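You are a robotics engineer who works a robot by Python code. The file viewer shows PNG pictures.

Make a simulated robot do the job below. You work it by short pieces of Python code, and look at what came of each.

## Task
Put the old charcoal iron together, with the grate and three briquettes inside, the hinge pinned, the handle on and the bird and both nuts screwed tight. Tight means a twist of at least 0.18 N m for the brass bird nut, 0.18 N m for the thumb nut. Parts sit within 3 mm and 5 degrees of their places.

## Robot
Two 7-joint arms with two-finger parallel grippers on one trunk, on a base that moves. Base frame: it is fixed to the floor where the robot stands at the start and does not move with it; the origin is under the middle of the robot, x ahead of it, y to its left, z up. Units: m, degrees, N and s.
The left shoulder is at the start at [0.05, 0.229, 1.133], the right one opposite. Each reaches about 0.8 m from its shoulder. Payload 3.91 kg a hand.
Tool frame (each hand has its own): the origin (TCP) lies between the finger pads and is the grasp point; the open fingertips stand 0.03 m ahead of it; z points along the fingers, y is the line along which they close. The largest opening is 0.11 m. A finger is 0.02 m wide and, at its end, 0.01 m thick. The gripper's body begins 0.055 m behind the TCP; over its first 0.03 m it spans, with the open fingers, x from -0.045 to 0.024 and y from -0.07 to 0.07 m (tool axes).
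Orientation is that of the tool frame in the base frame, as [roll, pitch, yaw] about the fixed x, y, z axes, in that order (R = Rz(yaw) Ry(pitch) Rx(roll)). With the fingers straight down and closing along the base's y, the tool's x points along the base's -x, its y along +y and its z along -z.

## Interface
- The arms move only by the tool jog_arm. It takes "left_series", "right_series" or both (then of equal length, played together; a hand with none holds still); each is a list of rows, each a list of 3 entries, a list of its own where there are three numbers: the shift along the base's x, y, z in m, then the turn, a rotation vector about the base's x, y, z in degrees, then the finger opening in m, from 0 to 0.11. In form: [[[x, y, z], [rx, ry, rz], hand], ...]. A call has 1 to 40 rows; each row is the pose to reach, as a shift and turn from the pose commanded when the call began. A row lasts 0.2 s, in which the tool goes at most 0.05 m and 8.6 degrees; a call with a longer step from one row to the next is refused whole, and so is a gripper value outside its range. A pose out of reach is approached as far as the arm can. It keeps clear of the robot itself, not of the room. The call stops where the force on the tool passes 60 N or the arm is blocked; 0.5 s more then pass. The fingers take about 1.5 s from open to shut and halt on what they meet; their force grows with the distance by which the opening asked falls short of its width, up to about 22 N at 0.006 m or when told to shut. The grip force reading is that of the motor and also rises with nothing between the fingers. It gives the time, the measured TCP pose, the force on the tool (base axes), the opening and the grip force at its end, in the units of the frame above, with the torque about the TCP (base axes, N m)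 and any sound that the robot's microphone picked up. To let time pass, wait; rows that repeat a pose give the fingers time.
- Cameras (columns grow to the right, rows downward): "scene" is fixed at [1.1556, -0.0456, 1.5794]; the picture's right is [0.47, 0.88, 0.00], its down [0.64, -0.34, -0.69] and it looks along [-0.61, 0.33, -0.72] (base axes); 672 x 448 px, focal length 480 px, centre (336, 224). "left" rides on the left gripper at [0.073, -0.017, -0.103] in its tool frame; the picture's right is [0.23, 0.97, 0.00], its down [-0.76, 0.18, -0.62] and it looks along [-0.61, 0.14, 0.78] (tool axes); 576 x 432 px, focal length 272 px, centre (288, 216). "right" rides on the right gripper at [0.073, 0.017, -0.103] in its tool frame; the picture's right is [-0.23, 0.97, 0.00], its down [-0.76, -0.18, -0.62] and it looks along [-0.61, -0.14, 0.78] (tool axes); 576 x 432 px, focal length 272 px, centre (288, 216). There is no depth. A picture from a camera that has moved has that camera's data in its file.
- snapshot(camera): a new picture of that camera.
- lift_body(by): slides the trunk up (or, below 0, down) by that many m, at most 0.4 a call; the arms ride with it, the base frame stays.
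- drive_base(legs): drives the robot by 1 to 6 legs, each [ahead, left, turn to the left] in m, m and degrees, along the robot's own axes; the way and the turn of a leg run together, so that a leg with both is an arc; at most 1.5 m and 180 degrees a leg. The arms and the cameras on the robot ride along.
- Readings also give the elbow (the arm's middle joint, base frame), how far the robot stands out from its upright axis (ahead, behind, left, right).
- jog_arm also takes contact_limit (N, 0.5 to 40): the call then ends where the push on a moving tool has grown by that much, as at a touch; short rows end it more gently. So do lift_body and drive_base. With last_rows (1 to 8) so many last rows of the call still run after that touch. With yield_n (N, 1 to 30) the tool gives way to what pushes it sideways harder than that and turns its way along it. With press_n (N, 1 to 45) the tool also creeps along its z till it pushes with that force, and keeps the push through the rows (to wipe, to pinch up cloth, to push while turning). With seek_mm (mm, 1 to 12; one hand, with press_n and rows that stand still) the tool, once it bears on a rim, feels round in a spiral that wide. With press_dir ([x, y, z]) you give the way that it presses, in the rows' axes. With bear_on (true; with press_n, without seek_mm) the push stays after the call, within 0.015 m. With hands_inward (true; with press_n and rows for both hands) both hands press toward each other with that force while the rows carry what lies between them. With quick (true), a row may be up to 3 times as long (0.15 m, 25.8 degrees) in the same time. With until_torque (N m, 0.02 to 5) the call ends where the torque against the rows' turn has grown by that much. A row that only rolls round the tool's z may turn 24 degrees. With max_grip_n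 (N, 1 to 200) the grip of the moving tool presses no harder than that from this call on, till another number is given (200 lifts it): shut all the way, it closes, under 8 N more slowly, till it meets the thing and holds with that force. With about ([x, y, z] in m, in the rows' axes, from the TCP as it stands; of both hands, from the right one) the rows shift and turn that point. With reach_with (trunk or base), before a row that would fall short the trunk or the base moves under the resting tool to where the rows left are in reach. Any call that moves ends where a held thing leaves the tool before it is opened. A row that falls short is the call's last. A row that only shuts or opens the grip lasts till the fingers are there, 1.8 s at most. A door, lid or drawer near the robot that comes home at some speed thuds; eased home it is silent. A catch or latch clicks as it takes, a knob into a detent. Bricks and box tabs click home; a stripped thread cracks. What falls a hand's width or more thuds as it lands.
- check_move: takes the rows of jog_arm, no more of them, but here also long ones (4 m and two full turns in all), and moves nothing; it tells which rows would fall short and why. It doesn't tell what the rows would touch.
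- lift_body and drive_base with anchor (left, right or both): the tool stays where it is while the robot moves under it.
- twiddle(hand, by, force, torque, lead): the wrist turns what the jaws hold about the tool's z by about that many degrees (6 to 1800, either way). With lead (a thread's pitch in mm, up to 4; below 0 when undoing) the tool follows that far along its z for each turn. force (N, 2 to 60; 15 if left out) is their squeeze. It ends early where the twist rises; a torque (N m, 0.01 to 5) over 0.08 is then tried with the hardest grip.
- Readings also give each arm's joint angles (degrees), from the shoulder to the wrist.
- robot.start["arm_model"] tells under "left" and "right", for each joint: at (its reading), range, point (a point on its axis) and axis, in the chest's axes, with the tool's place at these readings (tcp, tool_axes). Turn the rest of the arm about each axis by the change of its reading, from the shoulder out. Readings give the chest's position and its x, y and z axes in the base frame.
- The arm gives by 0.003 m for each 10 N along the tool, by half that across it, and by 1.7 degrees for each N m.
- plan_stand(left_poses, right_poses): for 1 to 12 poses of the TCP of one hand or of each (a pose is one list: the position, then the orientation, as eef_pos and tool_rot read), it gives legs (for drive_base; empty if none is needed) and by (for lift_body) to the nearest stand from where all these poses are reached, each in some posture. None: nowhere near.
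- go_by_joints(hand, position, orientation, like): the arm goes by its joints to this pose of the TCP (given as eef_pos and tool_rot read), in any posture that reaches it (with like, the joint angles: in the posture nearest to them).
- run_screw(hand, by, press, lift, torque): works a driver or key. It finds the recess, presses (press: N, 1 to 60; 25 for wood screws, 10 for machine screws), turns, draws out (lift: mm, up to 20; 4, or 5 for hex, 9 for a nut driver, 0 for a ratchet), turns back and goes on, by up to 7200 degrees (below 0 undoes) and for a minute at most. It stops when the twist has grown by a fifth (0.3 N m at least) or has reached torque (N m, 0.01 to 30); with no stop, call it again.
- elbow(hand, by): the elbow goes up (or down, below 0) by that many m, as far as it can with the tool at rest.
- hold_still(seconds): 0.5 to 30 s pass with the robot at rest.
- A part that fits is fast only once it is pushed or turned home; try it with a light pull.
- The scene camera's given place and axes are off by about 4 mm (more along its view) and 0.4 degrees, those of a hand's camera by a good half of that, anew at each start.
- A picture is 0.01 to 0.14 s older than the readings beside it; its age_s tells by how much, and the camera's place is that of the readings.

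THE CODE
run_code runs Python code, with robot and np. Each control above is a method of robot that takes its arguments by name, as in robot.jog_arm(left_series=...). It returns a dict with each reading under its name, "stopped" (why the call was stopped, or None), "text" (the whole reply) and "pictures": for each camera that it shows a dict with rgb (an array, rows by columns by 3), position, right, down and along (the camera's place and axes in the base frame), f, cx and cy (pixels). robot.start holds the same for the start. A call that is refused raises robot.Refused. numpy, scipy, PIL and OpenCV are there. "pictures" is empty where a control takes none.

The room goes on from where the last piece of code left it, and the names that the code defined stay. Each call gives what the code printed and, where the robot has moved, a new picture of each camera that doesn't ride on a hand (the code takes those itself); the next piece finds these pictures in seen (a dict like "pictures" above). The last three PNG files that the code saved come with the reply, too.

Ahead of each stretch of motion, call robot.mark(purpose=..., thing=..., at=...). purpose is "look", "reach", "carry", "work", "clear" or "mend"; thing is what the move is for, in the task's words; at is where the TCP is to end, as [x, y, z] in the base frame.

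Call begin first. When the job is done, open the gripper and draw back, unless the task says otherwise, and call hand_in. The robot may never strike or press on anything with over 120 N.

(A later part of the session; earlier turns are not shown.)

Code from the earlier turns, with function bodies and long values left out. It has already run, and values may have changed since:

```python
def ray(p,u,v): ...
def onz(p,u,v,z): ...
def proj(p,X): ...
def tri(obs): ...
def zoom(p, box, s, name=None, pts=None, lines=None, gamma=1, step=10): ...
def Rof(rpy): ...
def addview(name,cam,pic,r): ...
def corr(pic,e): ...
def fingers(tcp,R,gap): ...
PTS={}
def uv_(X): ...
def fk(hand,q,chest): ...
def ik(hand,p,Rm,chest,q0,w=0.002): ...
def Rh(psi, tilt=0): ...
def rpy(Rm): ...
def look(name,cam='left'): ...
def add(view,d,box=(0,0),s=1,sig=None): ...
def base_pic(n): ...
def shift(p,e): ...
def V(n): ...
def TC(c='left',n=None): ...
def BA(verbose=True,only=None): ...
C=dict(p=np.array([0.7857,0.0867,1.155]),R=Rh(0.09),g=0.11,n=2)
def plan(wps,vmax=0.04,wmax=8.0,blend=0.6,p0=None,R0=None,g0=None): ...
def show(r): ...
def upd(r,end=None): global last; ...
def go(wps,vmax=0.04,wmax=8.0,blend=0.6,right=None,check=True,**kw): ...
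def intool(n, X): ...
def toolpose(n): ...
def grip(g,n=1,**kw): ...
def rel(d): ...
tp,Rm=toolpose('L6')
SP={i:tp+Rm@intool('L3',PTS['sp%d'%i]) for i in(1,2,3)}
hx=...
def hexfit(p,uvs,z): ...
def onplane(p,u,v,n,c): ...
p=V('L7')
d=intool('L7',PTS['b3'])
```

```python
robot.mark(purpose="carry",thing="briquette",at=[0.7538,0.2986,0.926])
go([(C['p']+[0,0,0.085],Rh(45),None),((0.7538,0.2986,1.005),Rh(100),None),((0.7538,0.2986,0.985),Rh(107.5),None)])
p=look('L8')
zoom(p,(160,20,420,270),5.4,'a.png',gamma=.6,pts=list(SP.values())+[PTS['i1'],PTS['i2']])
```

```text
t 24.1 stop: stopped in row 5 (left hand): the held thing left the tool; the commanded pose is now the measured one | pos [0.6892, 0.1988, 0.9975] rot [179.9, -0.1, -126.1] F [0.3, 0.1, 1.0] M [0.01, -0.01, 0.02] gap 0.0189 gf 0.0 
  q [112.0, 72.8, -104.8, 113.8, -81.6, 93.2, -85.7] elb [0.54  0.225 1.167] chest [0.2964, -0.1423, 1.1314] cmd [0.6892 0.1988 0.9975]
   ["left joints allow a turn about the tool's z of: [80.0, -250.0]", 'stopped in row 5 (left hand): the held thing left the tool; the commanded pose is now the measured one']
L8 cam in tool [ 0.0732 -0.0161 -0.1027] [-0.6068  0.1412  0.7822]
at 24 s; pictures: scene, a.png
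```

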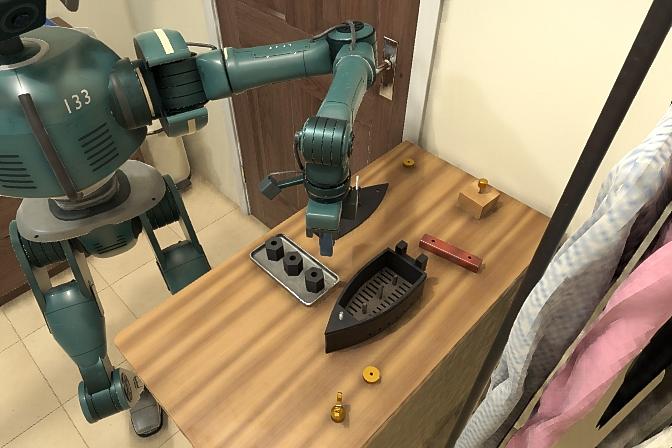

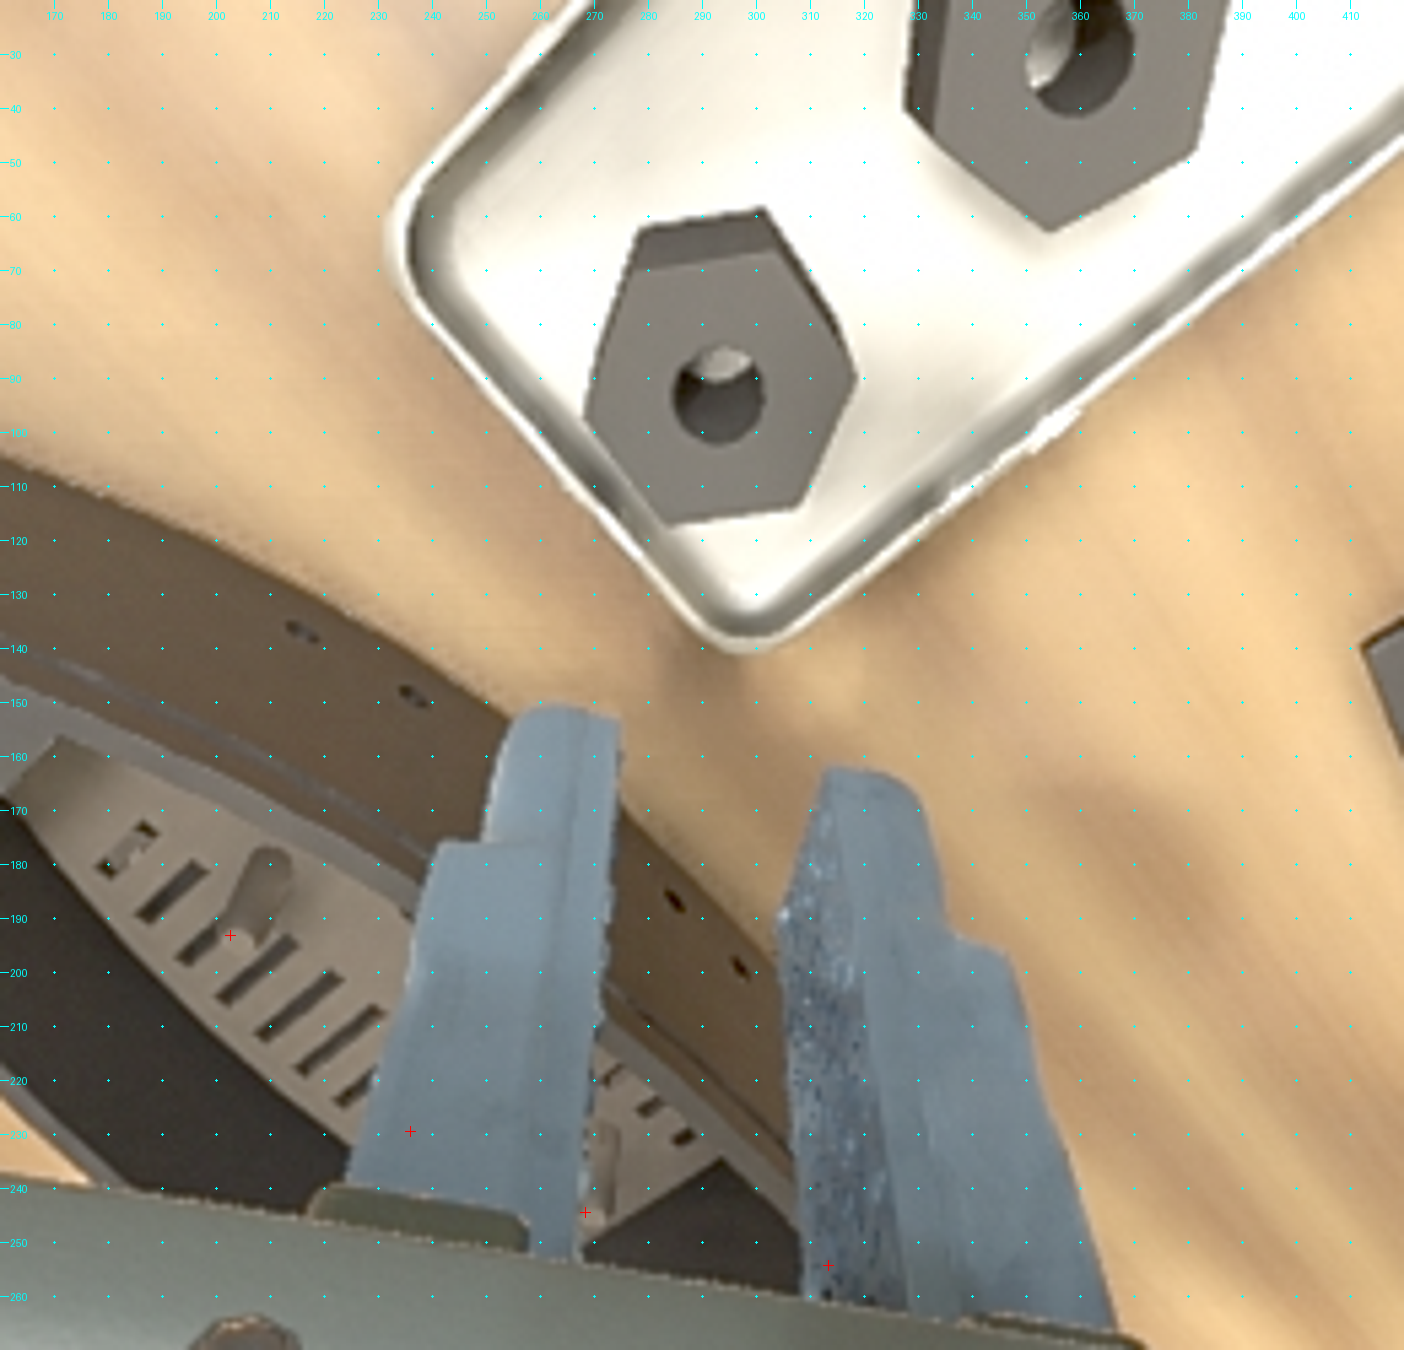

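```python
p=V('L8')
h=hexfit(p,[(160+x/5.4,20+y/5.4) for x,y in [(633,271),(778,250),(859,376),(802,508),(667,526),(583,410)]],0.8968);print(h,onz(p,160+719/5.4,20+395/5.4,.8968))
c=h[0]
robot.mark(purpose="mend",thing="briquette",at=[c[0],c[1],0.908])
go([((c[0],c[1],0.955),Rh(h[1]),0.044),((c[0],c[1],0.938),None,None)],vmax=0.02,max_grip_n=200)
p=look('L9')
zoom(p,(200,80,400,240),6,'a.png',gamma=.7,pts=[c])
```

```text
(array([0.6769, 0.178 , 0.8968]), np.float64(44.1), array([0.0182, 0.0181, 0.0181, 0.0185, 0.0184, 0.0181])) [0.67703018 0.17802673 0.8968    ]
t 26.0 stop: None | pos [0.6776, 0.1789, 0.9378] rot [-179.8, 0.3, -136.0] F [0.4, -1.0, 0.3] M [0.01, -0.01, 0.01] gap 0.0438 gf 0.1 
  q [104.6, 72.8, -107.3, 119.0, -88.0, 84.8, -90.6] elb [0.545 0.227 1.154] chest [0.2963, -0.1423, 1.1315] cmd [0.6772 0.1784 0.9379]
   ["left joints allow a turn about the tool's z of: [80.0, -260.0]"]
L9 cam in tool [ 0.0732 -0.0166 -0.1033] [-0.6049  0.1412  0.7837]
at 26 s; pictures: scene, a.png
```

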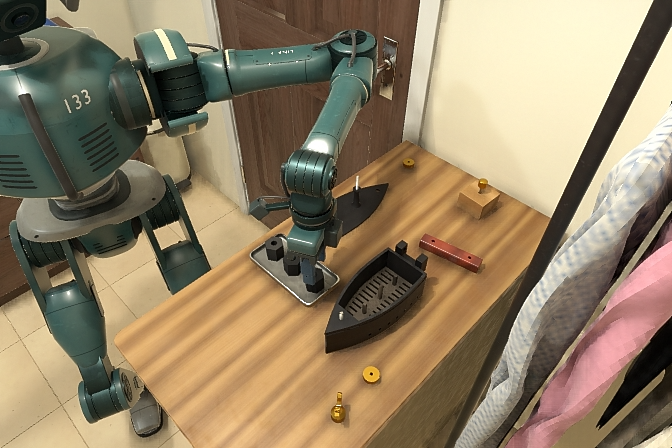

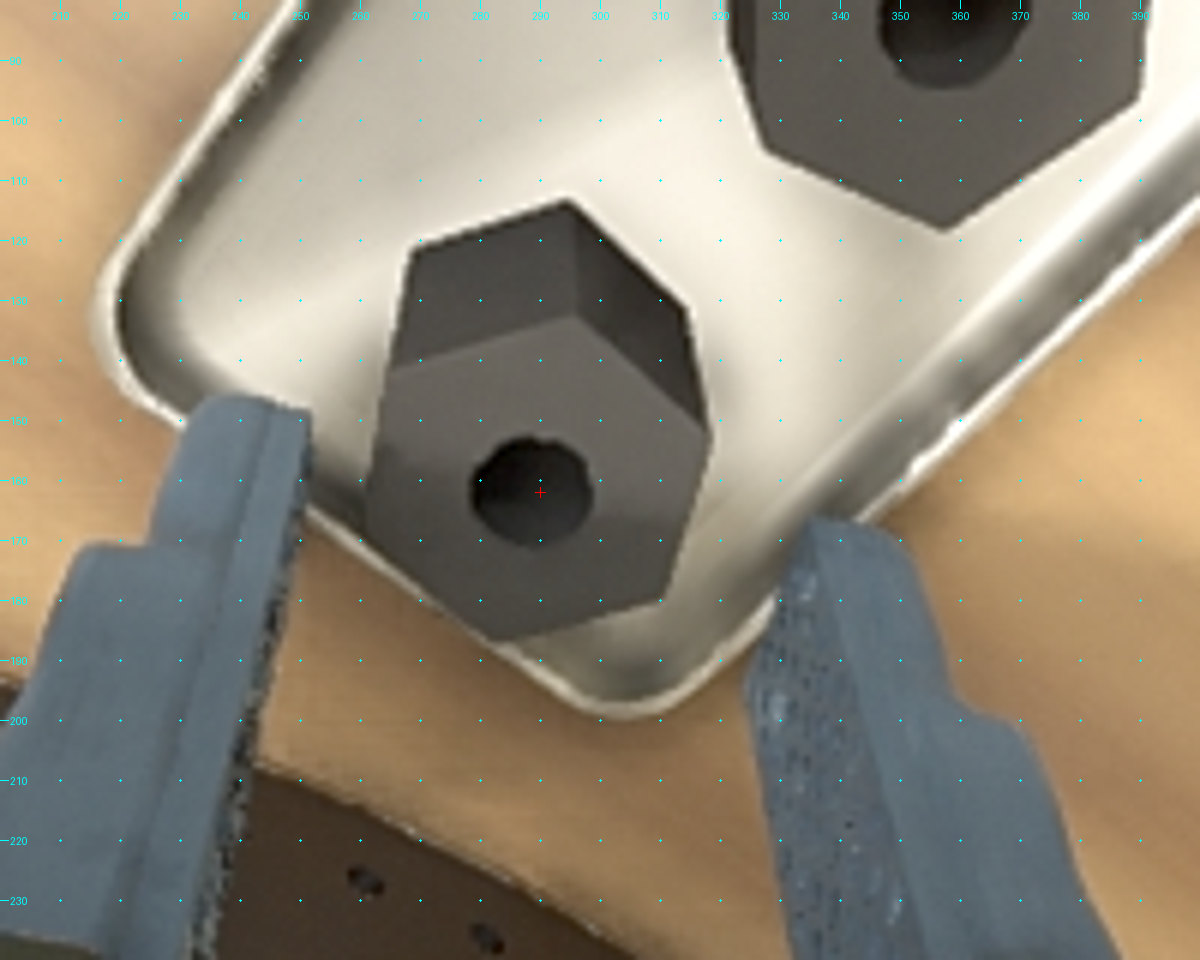

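```python
d=intool('L9',onz(p,200+532/6,80+492/6,.8968));print(d)
go([(rel([d[0],d[1],d[2]-0.010]),None,0.040)],vmax=0.02)
grip(0.0,2)
p=look('L10')
zoom(p,(200,100,400,270),6,'a.png',gamma=.7,pts=[c])
```

```text
[ 0.00074333 -0.00098047  0.04097268]
t 27.1 stop: None | pos [0.6766, 0.1756, 0.9061] rot [-179.8, 0.2, -136.0] F [-0.2, 0.3, -0.7] M [-0.01, -0.02, -0.01] gap 0.0408 gf 0.0 
  q [100.6, 72.3, -108.9, 118.9, -91.6, 80.6, -89.8] elb [0.546 0.224 1.146] chest [0.2963, -0.1423, 1.1315] cmd [0.6771 0.1767 0.9067]
   ["left joints allow a turn about the tool's z of: [80.0, -260.0]"]
t 28.1 stop: None | pos [0.6765, 0.1758, 0.9059] rot [-179.8, 0.2, -136.0] F [0.2, 0.4, 0.2] M [-0.01, 0.01, -0.02] gap 0.0311 gf 21.9 
  q [100.5, 72.3, -108.9, 118.9, -91.6, 80.5, -89.9] elb [0.546 0.224 1.146] chest [0.2963, -0.1423, 1.1315] cmd [0.677  0.1765 0.9065]
   ["left joints allow a turn about the tool's z of: [80.0, -260.0]", 'left_mean force: [0.14, -0.08, -0.02]']
L10 cam in tool [ 0.0734 -0.017  -0.104 ] [-0.6051  0.142   0.7833]
at 28 s; pictures: scene, a.png
```

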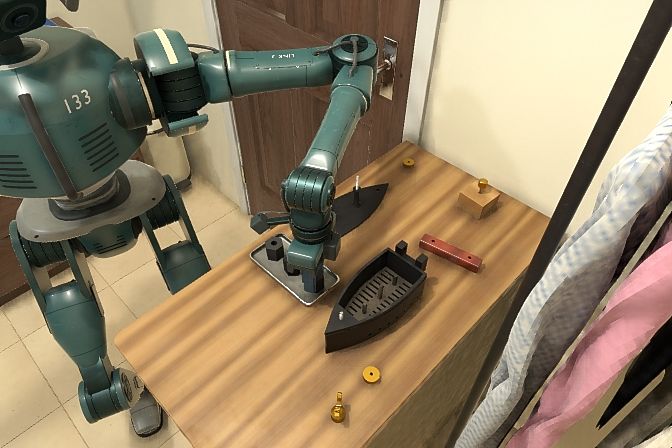

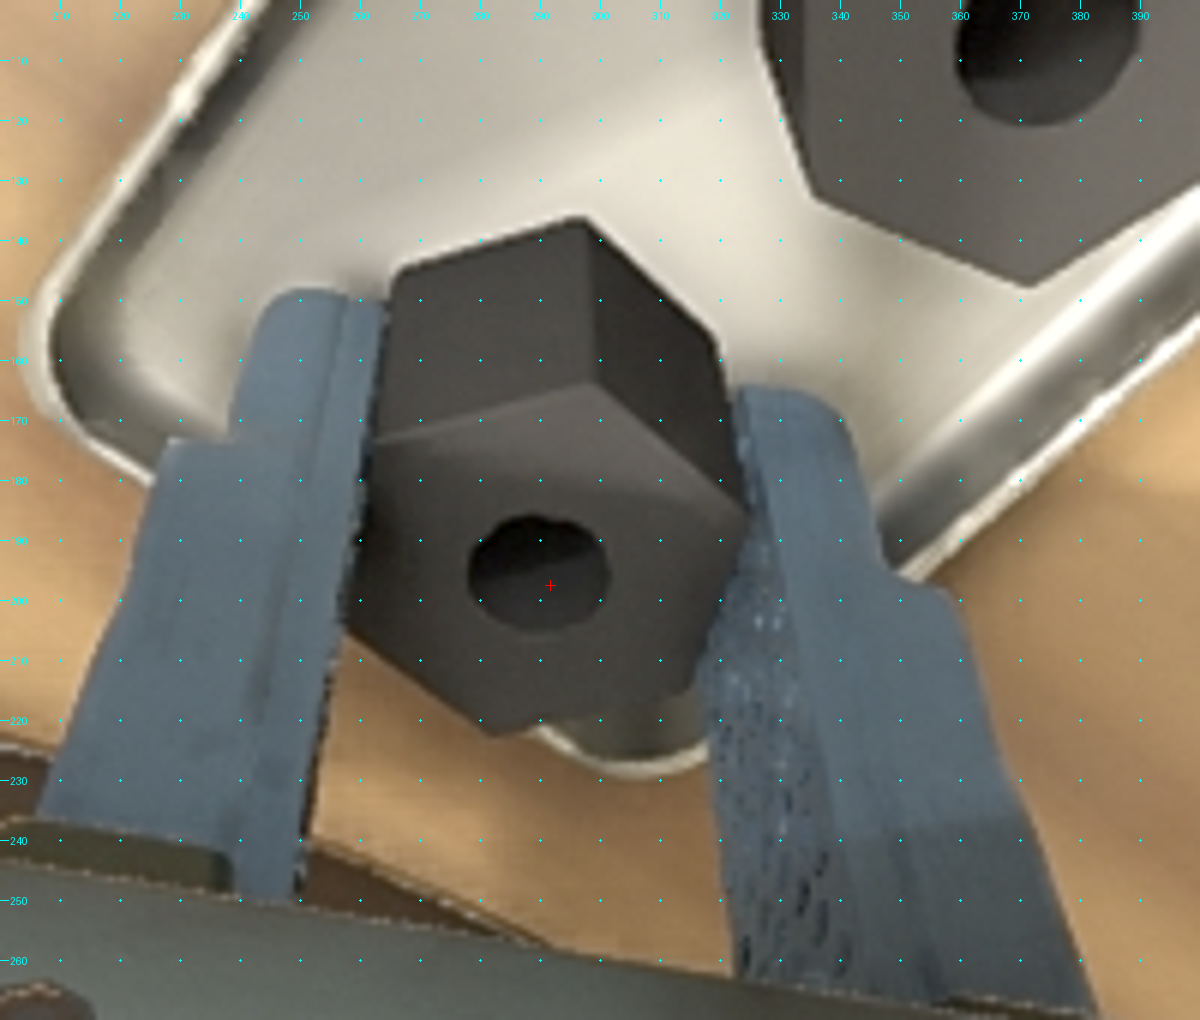

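```python
print(onz(TC(),200+539/6,100+574/6,0.0095))
robot.mark(purpose="carry",thing="briquette",at=[0.7538,0.2986,0.922])
go([(C['p']+[0,0,0.08],None,None)],vmax=0.02)
p=look('L11')
zoom(p,(200,100,400,270),6,'a.png',gamma=.7)
```

```text
[-1.39896312e-03  8.55720546e-05  9.50000000e-03]
t 29.7 stop: None | pos [0.6758, 0.175, 0.9859] rot [-179.8, 0.2, -136.0] F [-0.2, 1.2, -0.1] M [0.03, -0.01, -0.03] gap 0.0311 gf 21.9 
  q [110.7, 72.1, -104.8, 118.5, -82.2, 91.2, -90.4] elb [0.543 0.222 1.167] chest [0.2963, -0.1423, 1.1314] cmd [0.6767 0.1762 0.9864]
   ["left joints allow a turn about the tool's z of: [80.0, -260.0]"]
L11 cam in tool [ 0.0712 -0.0166 -0.1045] [-0.6057  0.1423  0.7829]
at 30 s; pictures: scene, a.png
```

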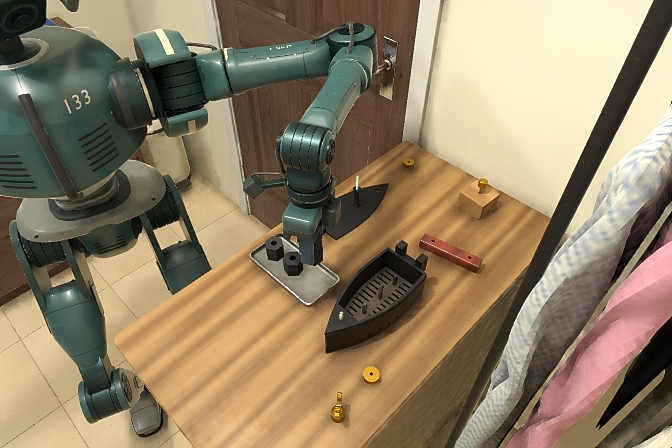

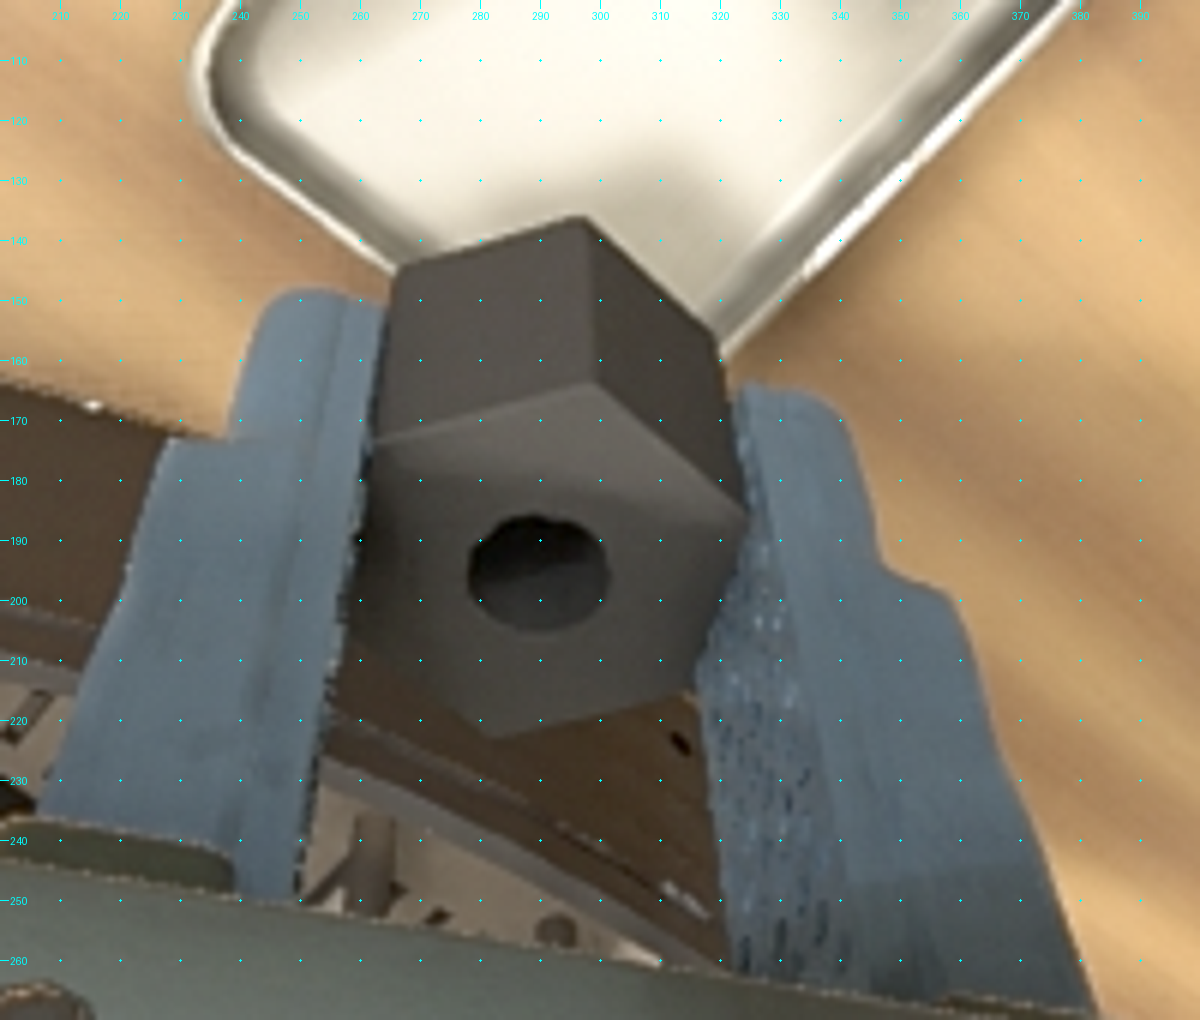

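```python
go([((0.72,0.245,0.993),Rh(80),None),((0.7535,0.2999,0.982),Rh(107.5),None)],vmax=0.025)
p=look('L12')
zoom(p,(160,20,420,270),5.4,'a.png',gamma=.6,pts=list(SP.values())+[PTS['i1'],PTS['i2'],PTS['f1'],PTS['f2']])
```

```text
t 32.0 stop: None | pos [0.7534, 0.3002, 0.9825] rot [179.9, 0.0, -72.5] F [0.4, 0.5, -1.0] M [0.0, -0.03, -0.02] gap 0.0311 gf 22.0 
  q [108.2, 70.3, -106.3, 88.8, -83.9, 91.1, -55.0] elb [0.557 0.216 1.165] chest [0.2965, -0.1431, 1.1333] cmd [0.7535 0.3    0.9821]
   ["left joints allow a turn about the tool's z of: [110.0, -220.0]"]
L12 cam in tool [ 0.0722 -0.0172 -0.1016] [-0.6061  0.1419  0.7826]
at 32 s; pictures: scene, a.png
```

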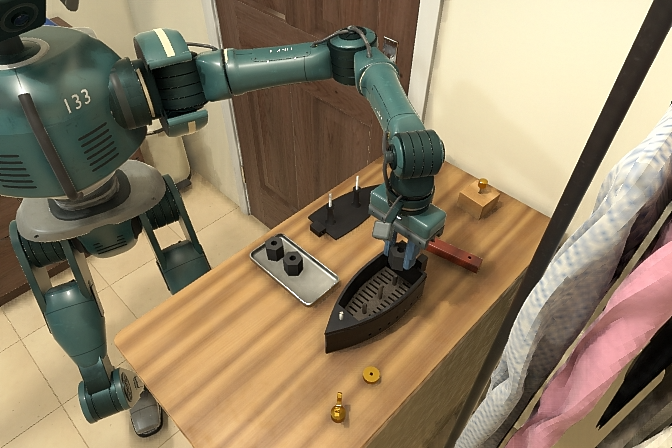

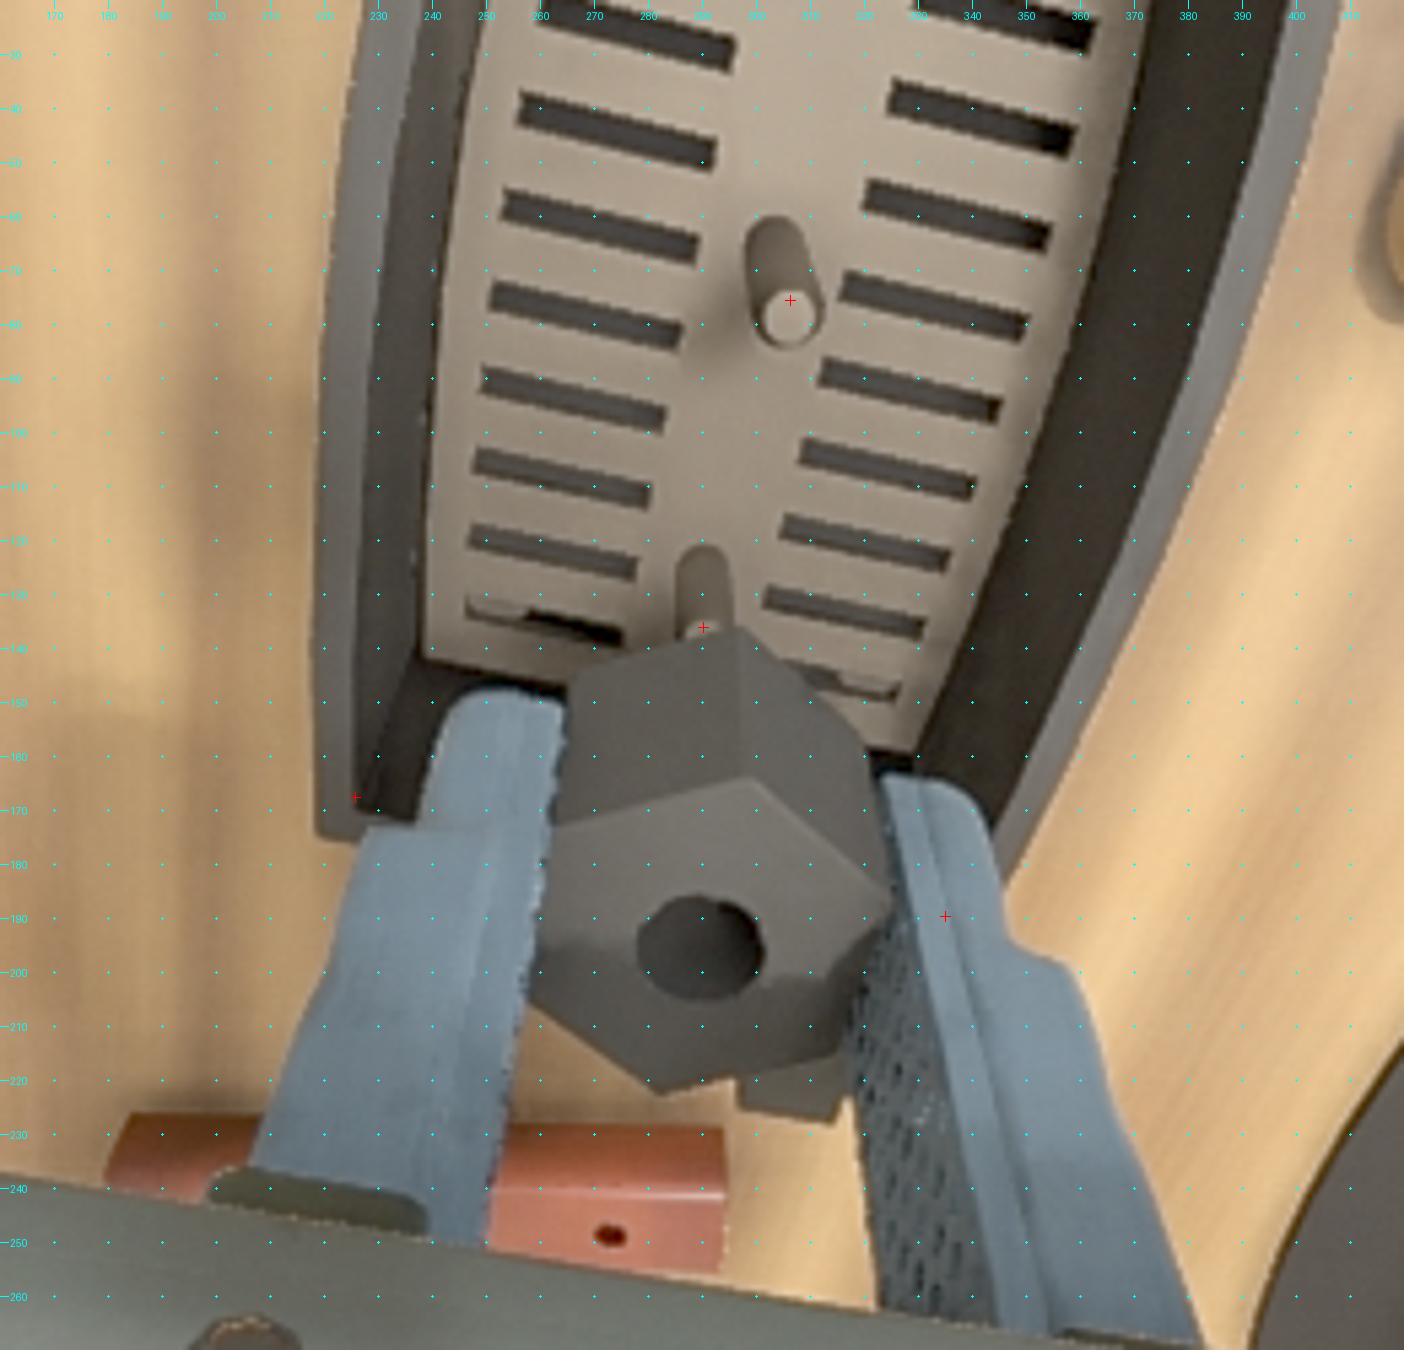

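```python
s2=intool('L12',onz(p,160+788/5.4,20+316/5.4,SP[2][2]));s1=intool('L12',onz(p,160+702/5.4,20+641/5.4,SP[1][2]));print(s1,s2)
hb=np.array([-0.0014,0.0001])
dx=np.array([(s1[0]+s2[0]-0.0411)/2,s1[1]])-hb;print(dx)
p1=rel([dx[0],dx[1],0.028])
go([(p1,None,None)],vmax=0.015)
r=go([(C['p']*[1,1,0]+[0,0,0.917],None,None)],vmax=0.005,contact_limit=4)
p=look('L13')
zoom(p,(160,20,420,270),5.4,'a.png',gamma=.6,pts=list(SP.values())+[PTS['i1'],PTS['i2'],PTS['f1'],PTS['f2']])
```

```text
[3.18267531e-05 1.60448082e-04 7.72517517e-02] [ 0.04144004 -0.00035835  0.06502898]
[1.58593098e-03 6.04480820e-05]
t 33.2 stop: None | pos [0.7538, 0.2981, 0.9551] rot [179.9, 0.0, -72.7] F [-0.3, 0.2, -0.2] M [-0.02, -0.01, -0.02] gap 0.0311 gf 21.9 
  q [105.0, 70.5, -107.1, 89.5, -85.0, 87.3, -54.7] elb [0.552 0.217 1.157] chest [0.2965, -0.1432, 1.1333] cmd [0.7539 0.2984 0.9543]
   ["left joints allow a turn about the tool's z of: [110.0, -220.0]"]
t 35.6 stop: stopped in row 10 (left hand): the force on the tool changed by as much as was asked; the commanded pose now lies on the row's line, as far along as the tool got | pos [0.7548, 0.299, 0.9247] rot [179.9, 0.0, -72.7] F [-0.8, -0.4, 0.6] M [0.02, 0.0, -0.01] gap 0.0311 gf 22.3 
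  q [101.3, 70.3, -107.7, 89.2, -86.0, 83.1, -54.7] elb [0.556 0.216 1.151] chest [0.2965, -0.1432, 1.1333] cmd [0.7548 0.299  0.9247]
   ["left joints allow a turn about the tool's z of: [110.0, -220.0]", "stopped in row 10 (left hand): the force on the tool changed by as much as was asked; the commanded pose now lies on the row's line, as far along as the tool got"]
L13 cam in tool [ 0.0729 -0.0168 -0.1018] [-0.6077  0.1403  0.7815]
at 36 s; pictures: scene, a.png
```

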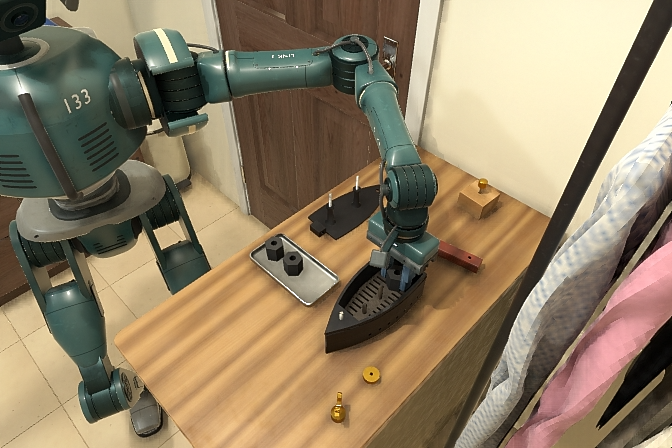

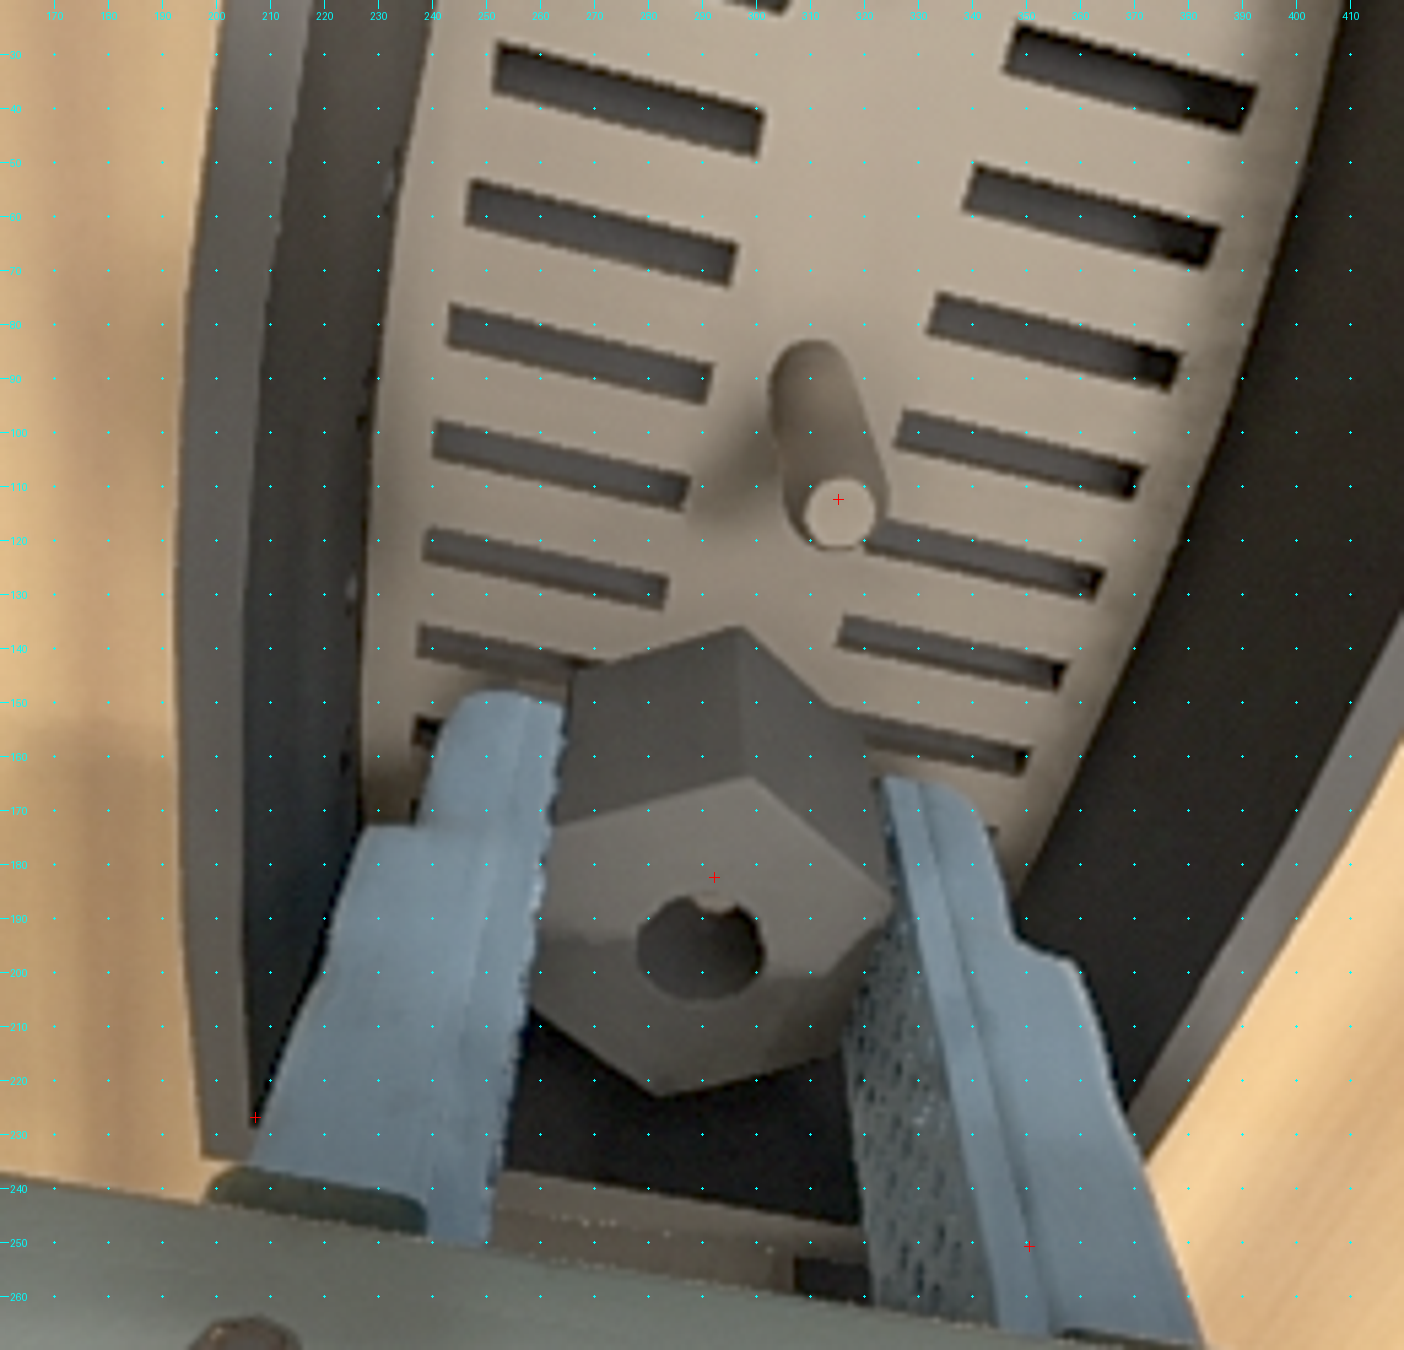

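```python
a=onz(TC(),160+750/5.4,20+777/5.4,.0095);print(a,onplane(TC(),160+738/5.4,20+626/5.4,[1,0,0],a[0]))
robot.mark(purpose="clear",thing="briquette",at=[0.754,0.299,0.975])
grip(0.038)
c=PTS['b2']
robot.mark(purpose="reach",thing="briquette",at=[c[0],c[1],0.907])
go([(C['p']+[0,0,0.062],None,None),((c[0],c[1],0.975),Rh(63.8),0.044),((c[0],c[1],0.938),None,None)],vmax=0.035)
p=look('L14')
zoom(p,(200,0,440,240),5,'a.png',gamma=.7,pts=[c,PTS['b1']])
```

```text
[0.01669367 0.00013655 0.0095    ] [ 0.01669367 -0.00011596  0.04207214]
t 36.1 stop: None | pos [0.7553, 0.2976, 0.9243] rot [179.9, 0.0, -72.8] F [0.5, -0.1, -0.7] M [0.0, 0.04, 0.0] gap 0.0383 gf 0.2 
  q [101.3, 70.3, -107.7, 89.5, -86.1, 83.1, -54.5] elb [0.556 0.216 1.151] chest [0.2965, -0.1432, 1.1333] cmd [0.755  0.2983 0.9245]
   ["left joints allow a turn about the tool's z of: [110.0, -220.0]", 'left_mean force: [-0.19, 0.01, 0.07]']
t 38.5 stop: None | pos [0.6254, 0.1587, 0.9389] rot [-179.7, 0.0, -116.1] F [-0.1, -0.1, -0.1] M [-0.03, -0.02, 0.03] gap 0.0445 gf 0.1 
  q [104.6, 77.9, -106.7, 131.2, -89.5, 86.0, -63.3] elb [0.523 0.242 1.147] chest [0.2956, -0.1432, 1.1326] cmd [0.6254 0.1591 0.9383]
   ["left joints allow a turn about the tool's z of: [100.0, -230.0]"]
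L14 cam in tool [ 0.074  -0.0161 -0.1028] [-0.608   0.1394  0.7816]
at 39 s; pictures: scene, a.png
```

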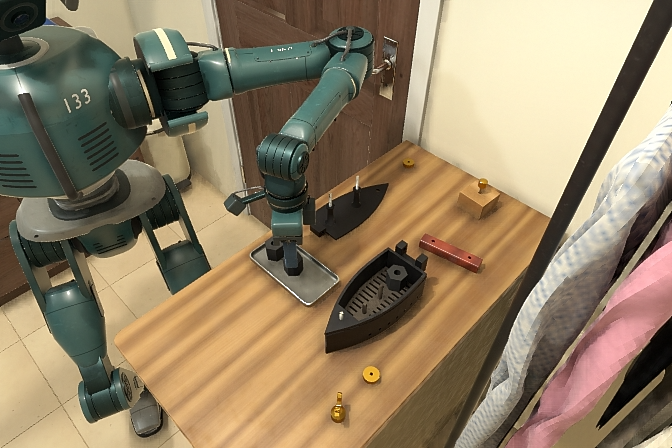

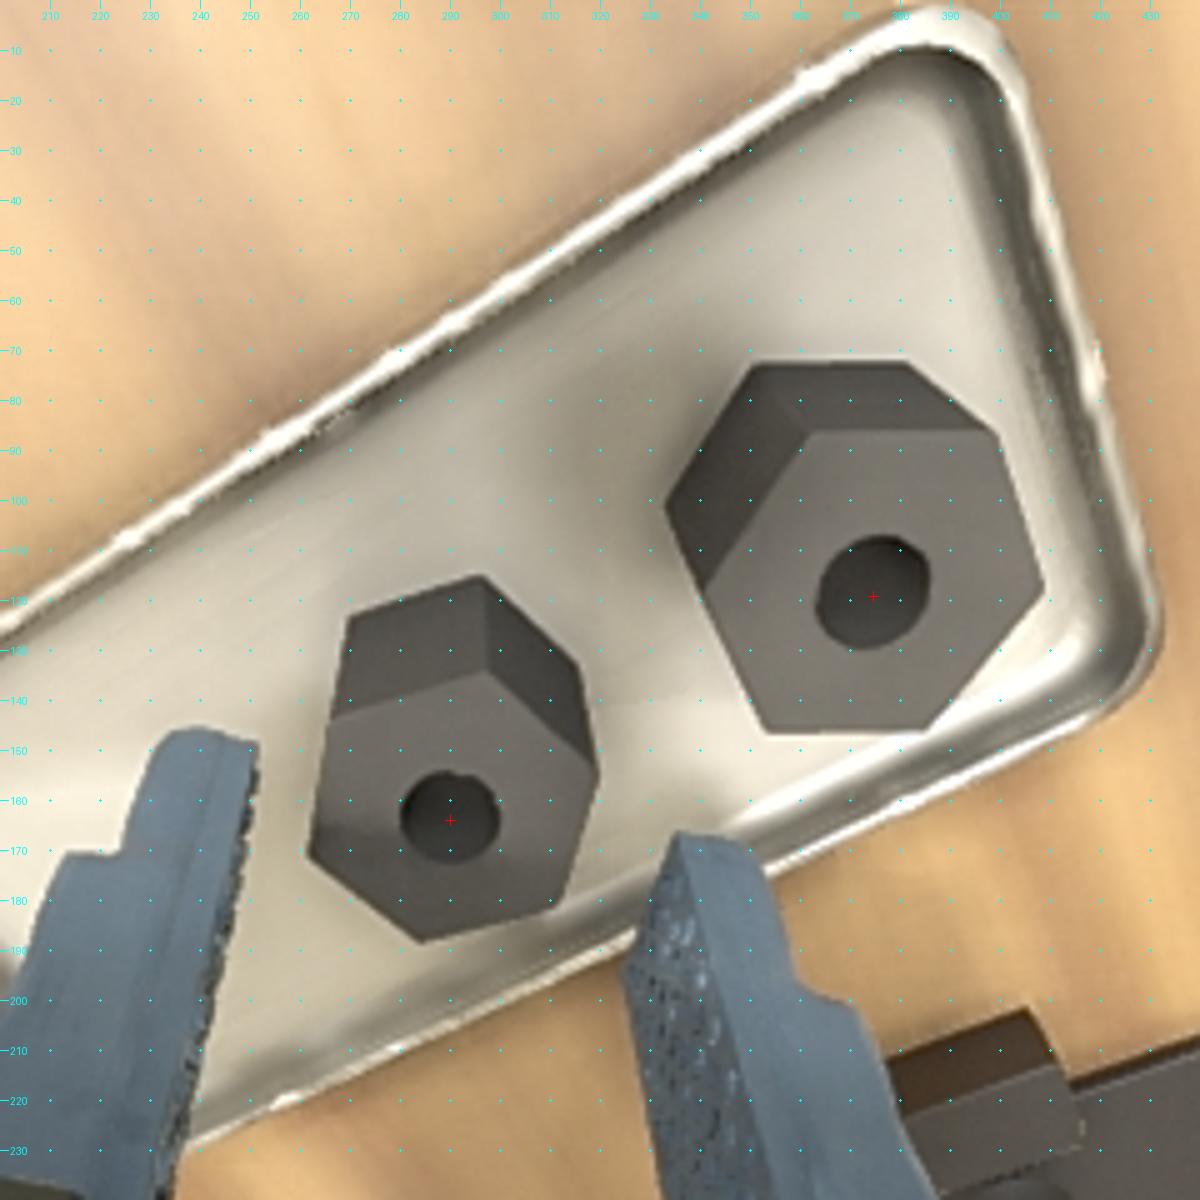

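```python
d=intool('L14',onz(p,200+450/5,817/5,.8968));print(d)
h1=hexfit(p,[(200+x/5,y/5) for x,y in [(812,431),(997,431),(1046,588),(928,734),(766,734),(705,588)]],0.8968);print(h1)
go([(rel([d[0],d[1],d[2]-0.010]),None,0.040)],vmax=0.02)
r=grip(0.0,2)
assert 0.029<r['left_finger_gap']<0.033 and r['left_gripper_force']>18
robot.mark(purpose="carry",thing="briquette",at=[0.7666,0.2596,0.924])
r=go([(C['p']+[0,0,0.082],None,None),((0.7666,0.2600,0.992),Rh(107.5),None)],vmax=0.025)
p=look('L15')
zoom(p,(160,20,420,270),5.4,'a.png',gamma=.6,pts=list(SP.values())+[PTS['i1'],PTS['i2'],PTS['f1'],PTS['f2']])
```

```text
[-0.00052197  0.00012177  0.04206739]
(array([0.5757, 0.1432, 0.8968]), np.float64(47.1), array([0.0182, 0.0181, 0.018 , 0.0185, 0.0185, 0.0179]))
t 39.6 stop: None | pos [0.6244, 0.1598, 0.905] rot [-179.8, 0.0, -116.1] F [0.8, 0.6, 0.5] M [0.02, 0.03, -0.01] gap 0.0413 gf 0.0 
  q [100.0, 77.6, -108.9, 130.7, -94.5, 81.4, -63.1] elb [0.525 0.24  1.138] chest [0.2956, -0.1432, 1.1326] cmd [0.6253 0.1597 0.9059]
   ["left joints allow a turn about the tool's z of: [110.0, -230.0]"]
t 40.6 stop: None | pos [0.6246, 0.1597, 0.9051] rot [-179.7, 0.0, -116.1] F [0.4, 0.3, -0.6] M [-0.01, -0.01, -0.01] gap 0.0312 gf 22.0 
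  q [100.0, 77.5, -108.9, 130.7, -94.5, 81.4, -63.1] elb [0.525 0.24  1.138] chest [0.2956, -0.1432, 1.1326] cmd [0.6251 0.1597 0.9058]
   ["left joints allow a turn about the tool's z of: [110.0, -230.0]", 'left_mean force: [0.08, 0.16, -0.1]']
t 43.5 stop: None | pos [0.7675, 0.2606, 0.9908] rot [180.0, -0.1, -72.4] F [-0.7, -0.2, -0.4] M [-0.01, 0.03, 0.02] gap 0.0312 gf 21.7 
  q [106.5, 65.9, -103.1, 90.1, -83.3, 92.0, -49.0] elb [0.57  0.198 1.168] chest [0.2942, -0.1429, 1.1321] cmd [0.7667 0.2601 0.9918]
   ["left joints allow a turn about the tool's z of: [120.0, -220.0]"]
L15 cam in tool [ 0.073  -0.0173 -0.1033] [-0.6065  0.1413  0.7823]
at 43 s; pictures: scene, a.png
```

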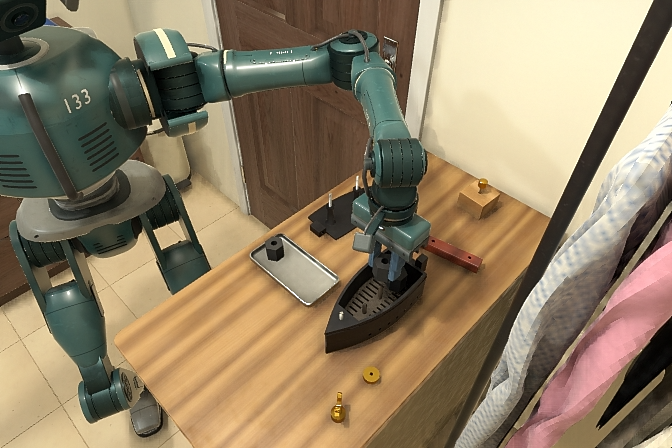

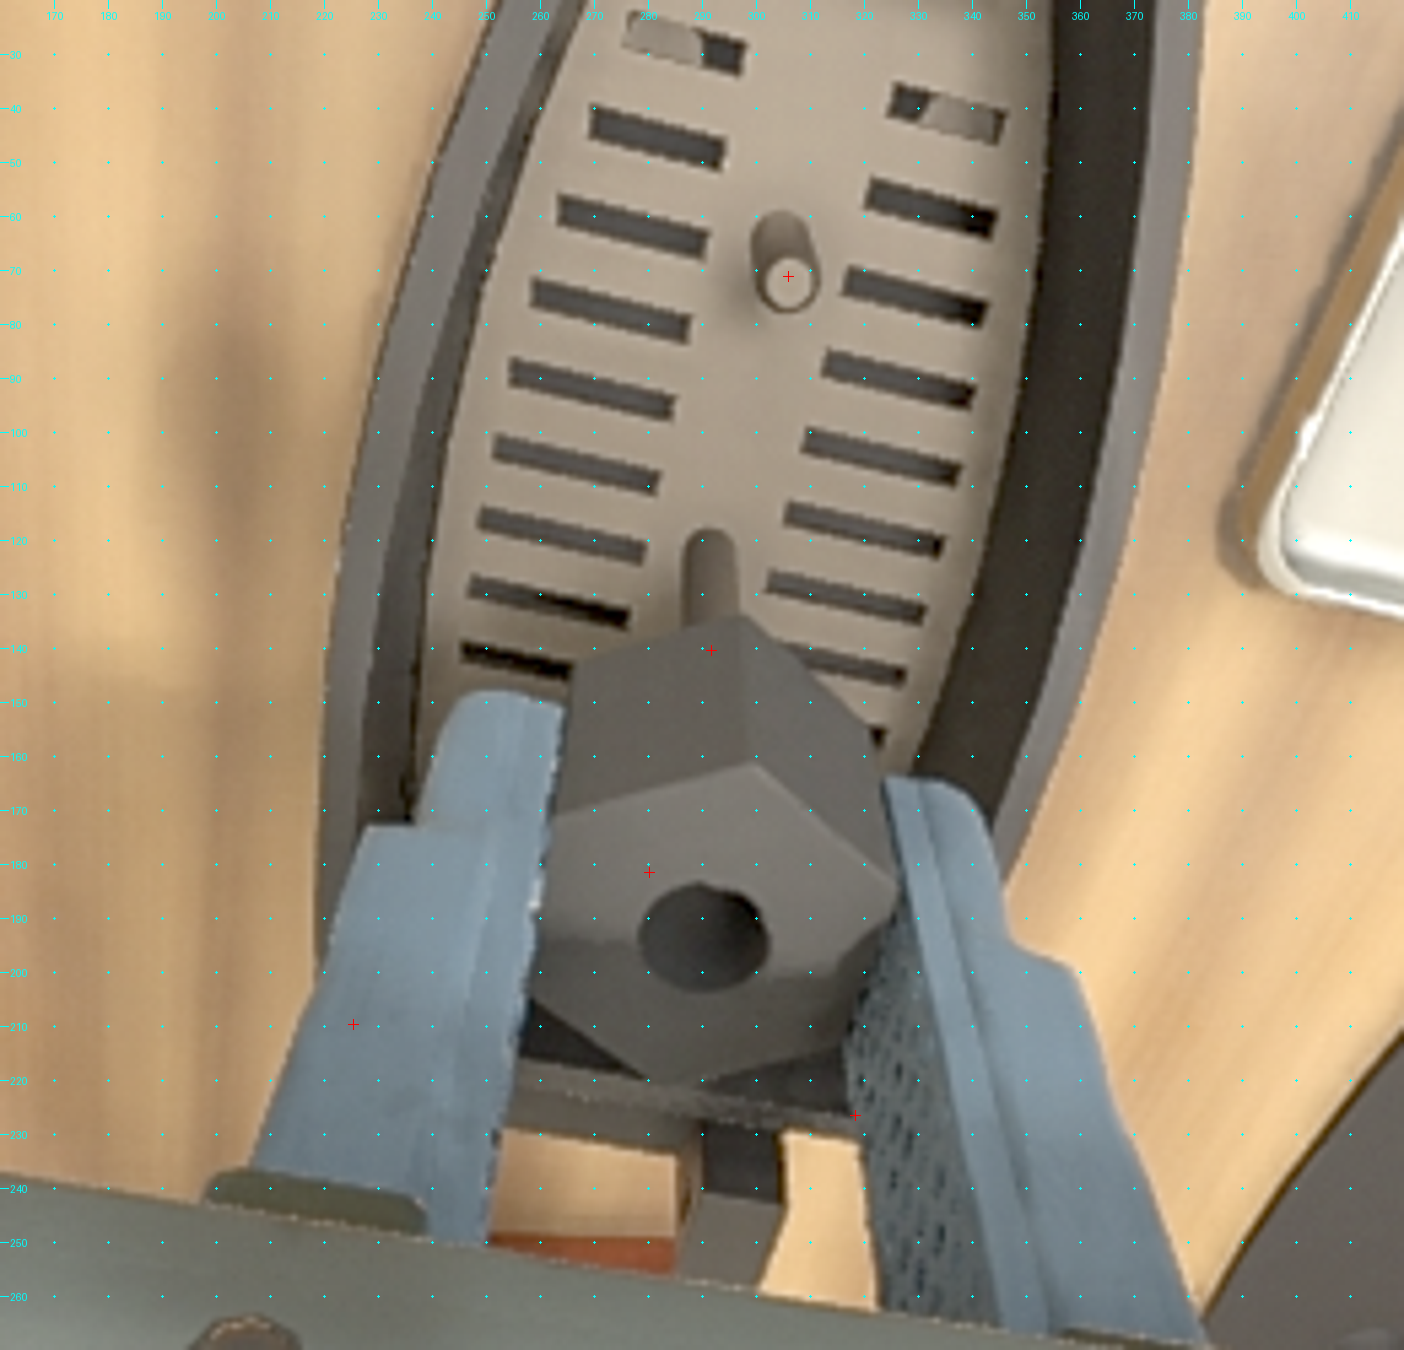

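```python
s3=intool('L15',onz(p,160+788/5.4,20+283/5.4,SP[3][2]));hb=onz(TC(),160+704/5.4,20+937/5.4,0.0092);print(s3,hb)
dx=np.array([s3[0]-0.0411,s3[1]])-hb[:2];print(dx)
go([(rel([dx[0],dx[1],0.026]),None,None)],vmax=0.015)
r=go([(C['p']*[1,1,0]+[0,0,0.917],None,None)],vmax=0.005,contact_limit=4)
p=look('L16')
zoom(p,(160,20,420,270),4,'a.png',gamma=.6,pts=list(SP.values())+[PTS['i1'],PTS['i2'],PTS['f1'],PTS['f2']])
```

```text
[0.04072279 0.00096896 0.08668746] [1.10697815e-04 5.32727526e-06 9.20000000e-03]
[-0.0004879   0.00096363]
t 44.6 stop: None | pos [0.7633, 0.2615, 0.9651] rot [180.0, -0.1, -72.5] F [-0.8, -0.9, 0.2] M [-0.02, 0.0, 0.02] gap 0.0312 gf 22.0 
  q [103.7, 66.7, -103.8, 91.2, -84.6, 88.7, -48.8] elb [0.569 0.204 1.162] chest [0.2941, -0.1428, 1.1321] cmd [0.7653 0.2605 0.9657]
   ["left joints allow a turn about the tool's z of: [120.0, -220.0]"]
t 47.5 stop: stopped in row 12 (left hand): the force on the tool changed by as much as was asked; the commanded pose now lies on the row's line, as far along as the tool got | pos [0.7648, 0.2595, 0.9233] rot [180.0, -0.1, -72.5] F [-0.3, -1.0, 0.7] M [0.01, -0.03, 0.0] gap 0.0312 gf 21.8 
  q [100.4, 66.4, -106.9, 91.4, -86.0, 82.4, -48.5] elb [0.572 0.2   1.152] chest [0.294, -0.1428, 1.1323] cmd [0.7648 0.2595 0.9233]
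   ["left joints allow a turn about the tool's z of: [120.0, -220.0]", "stopped in row 12 (left hand): the force on the tool changed by as much as was asked; the commanded pose now lies on the row's line, as far along as the tool got"]
L16 cam in tool [ 0.0712 -0.0177 -0.1039] [-0.6071  0.1419  0.7818]
at 47 s; pictures: scene, a.png
```

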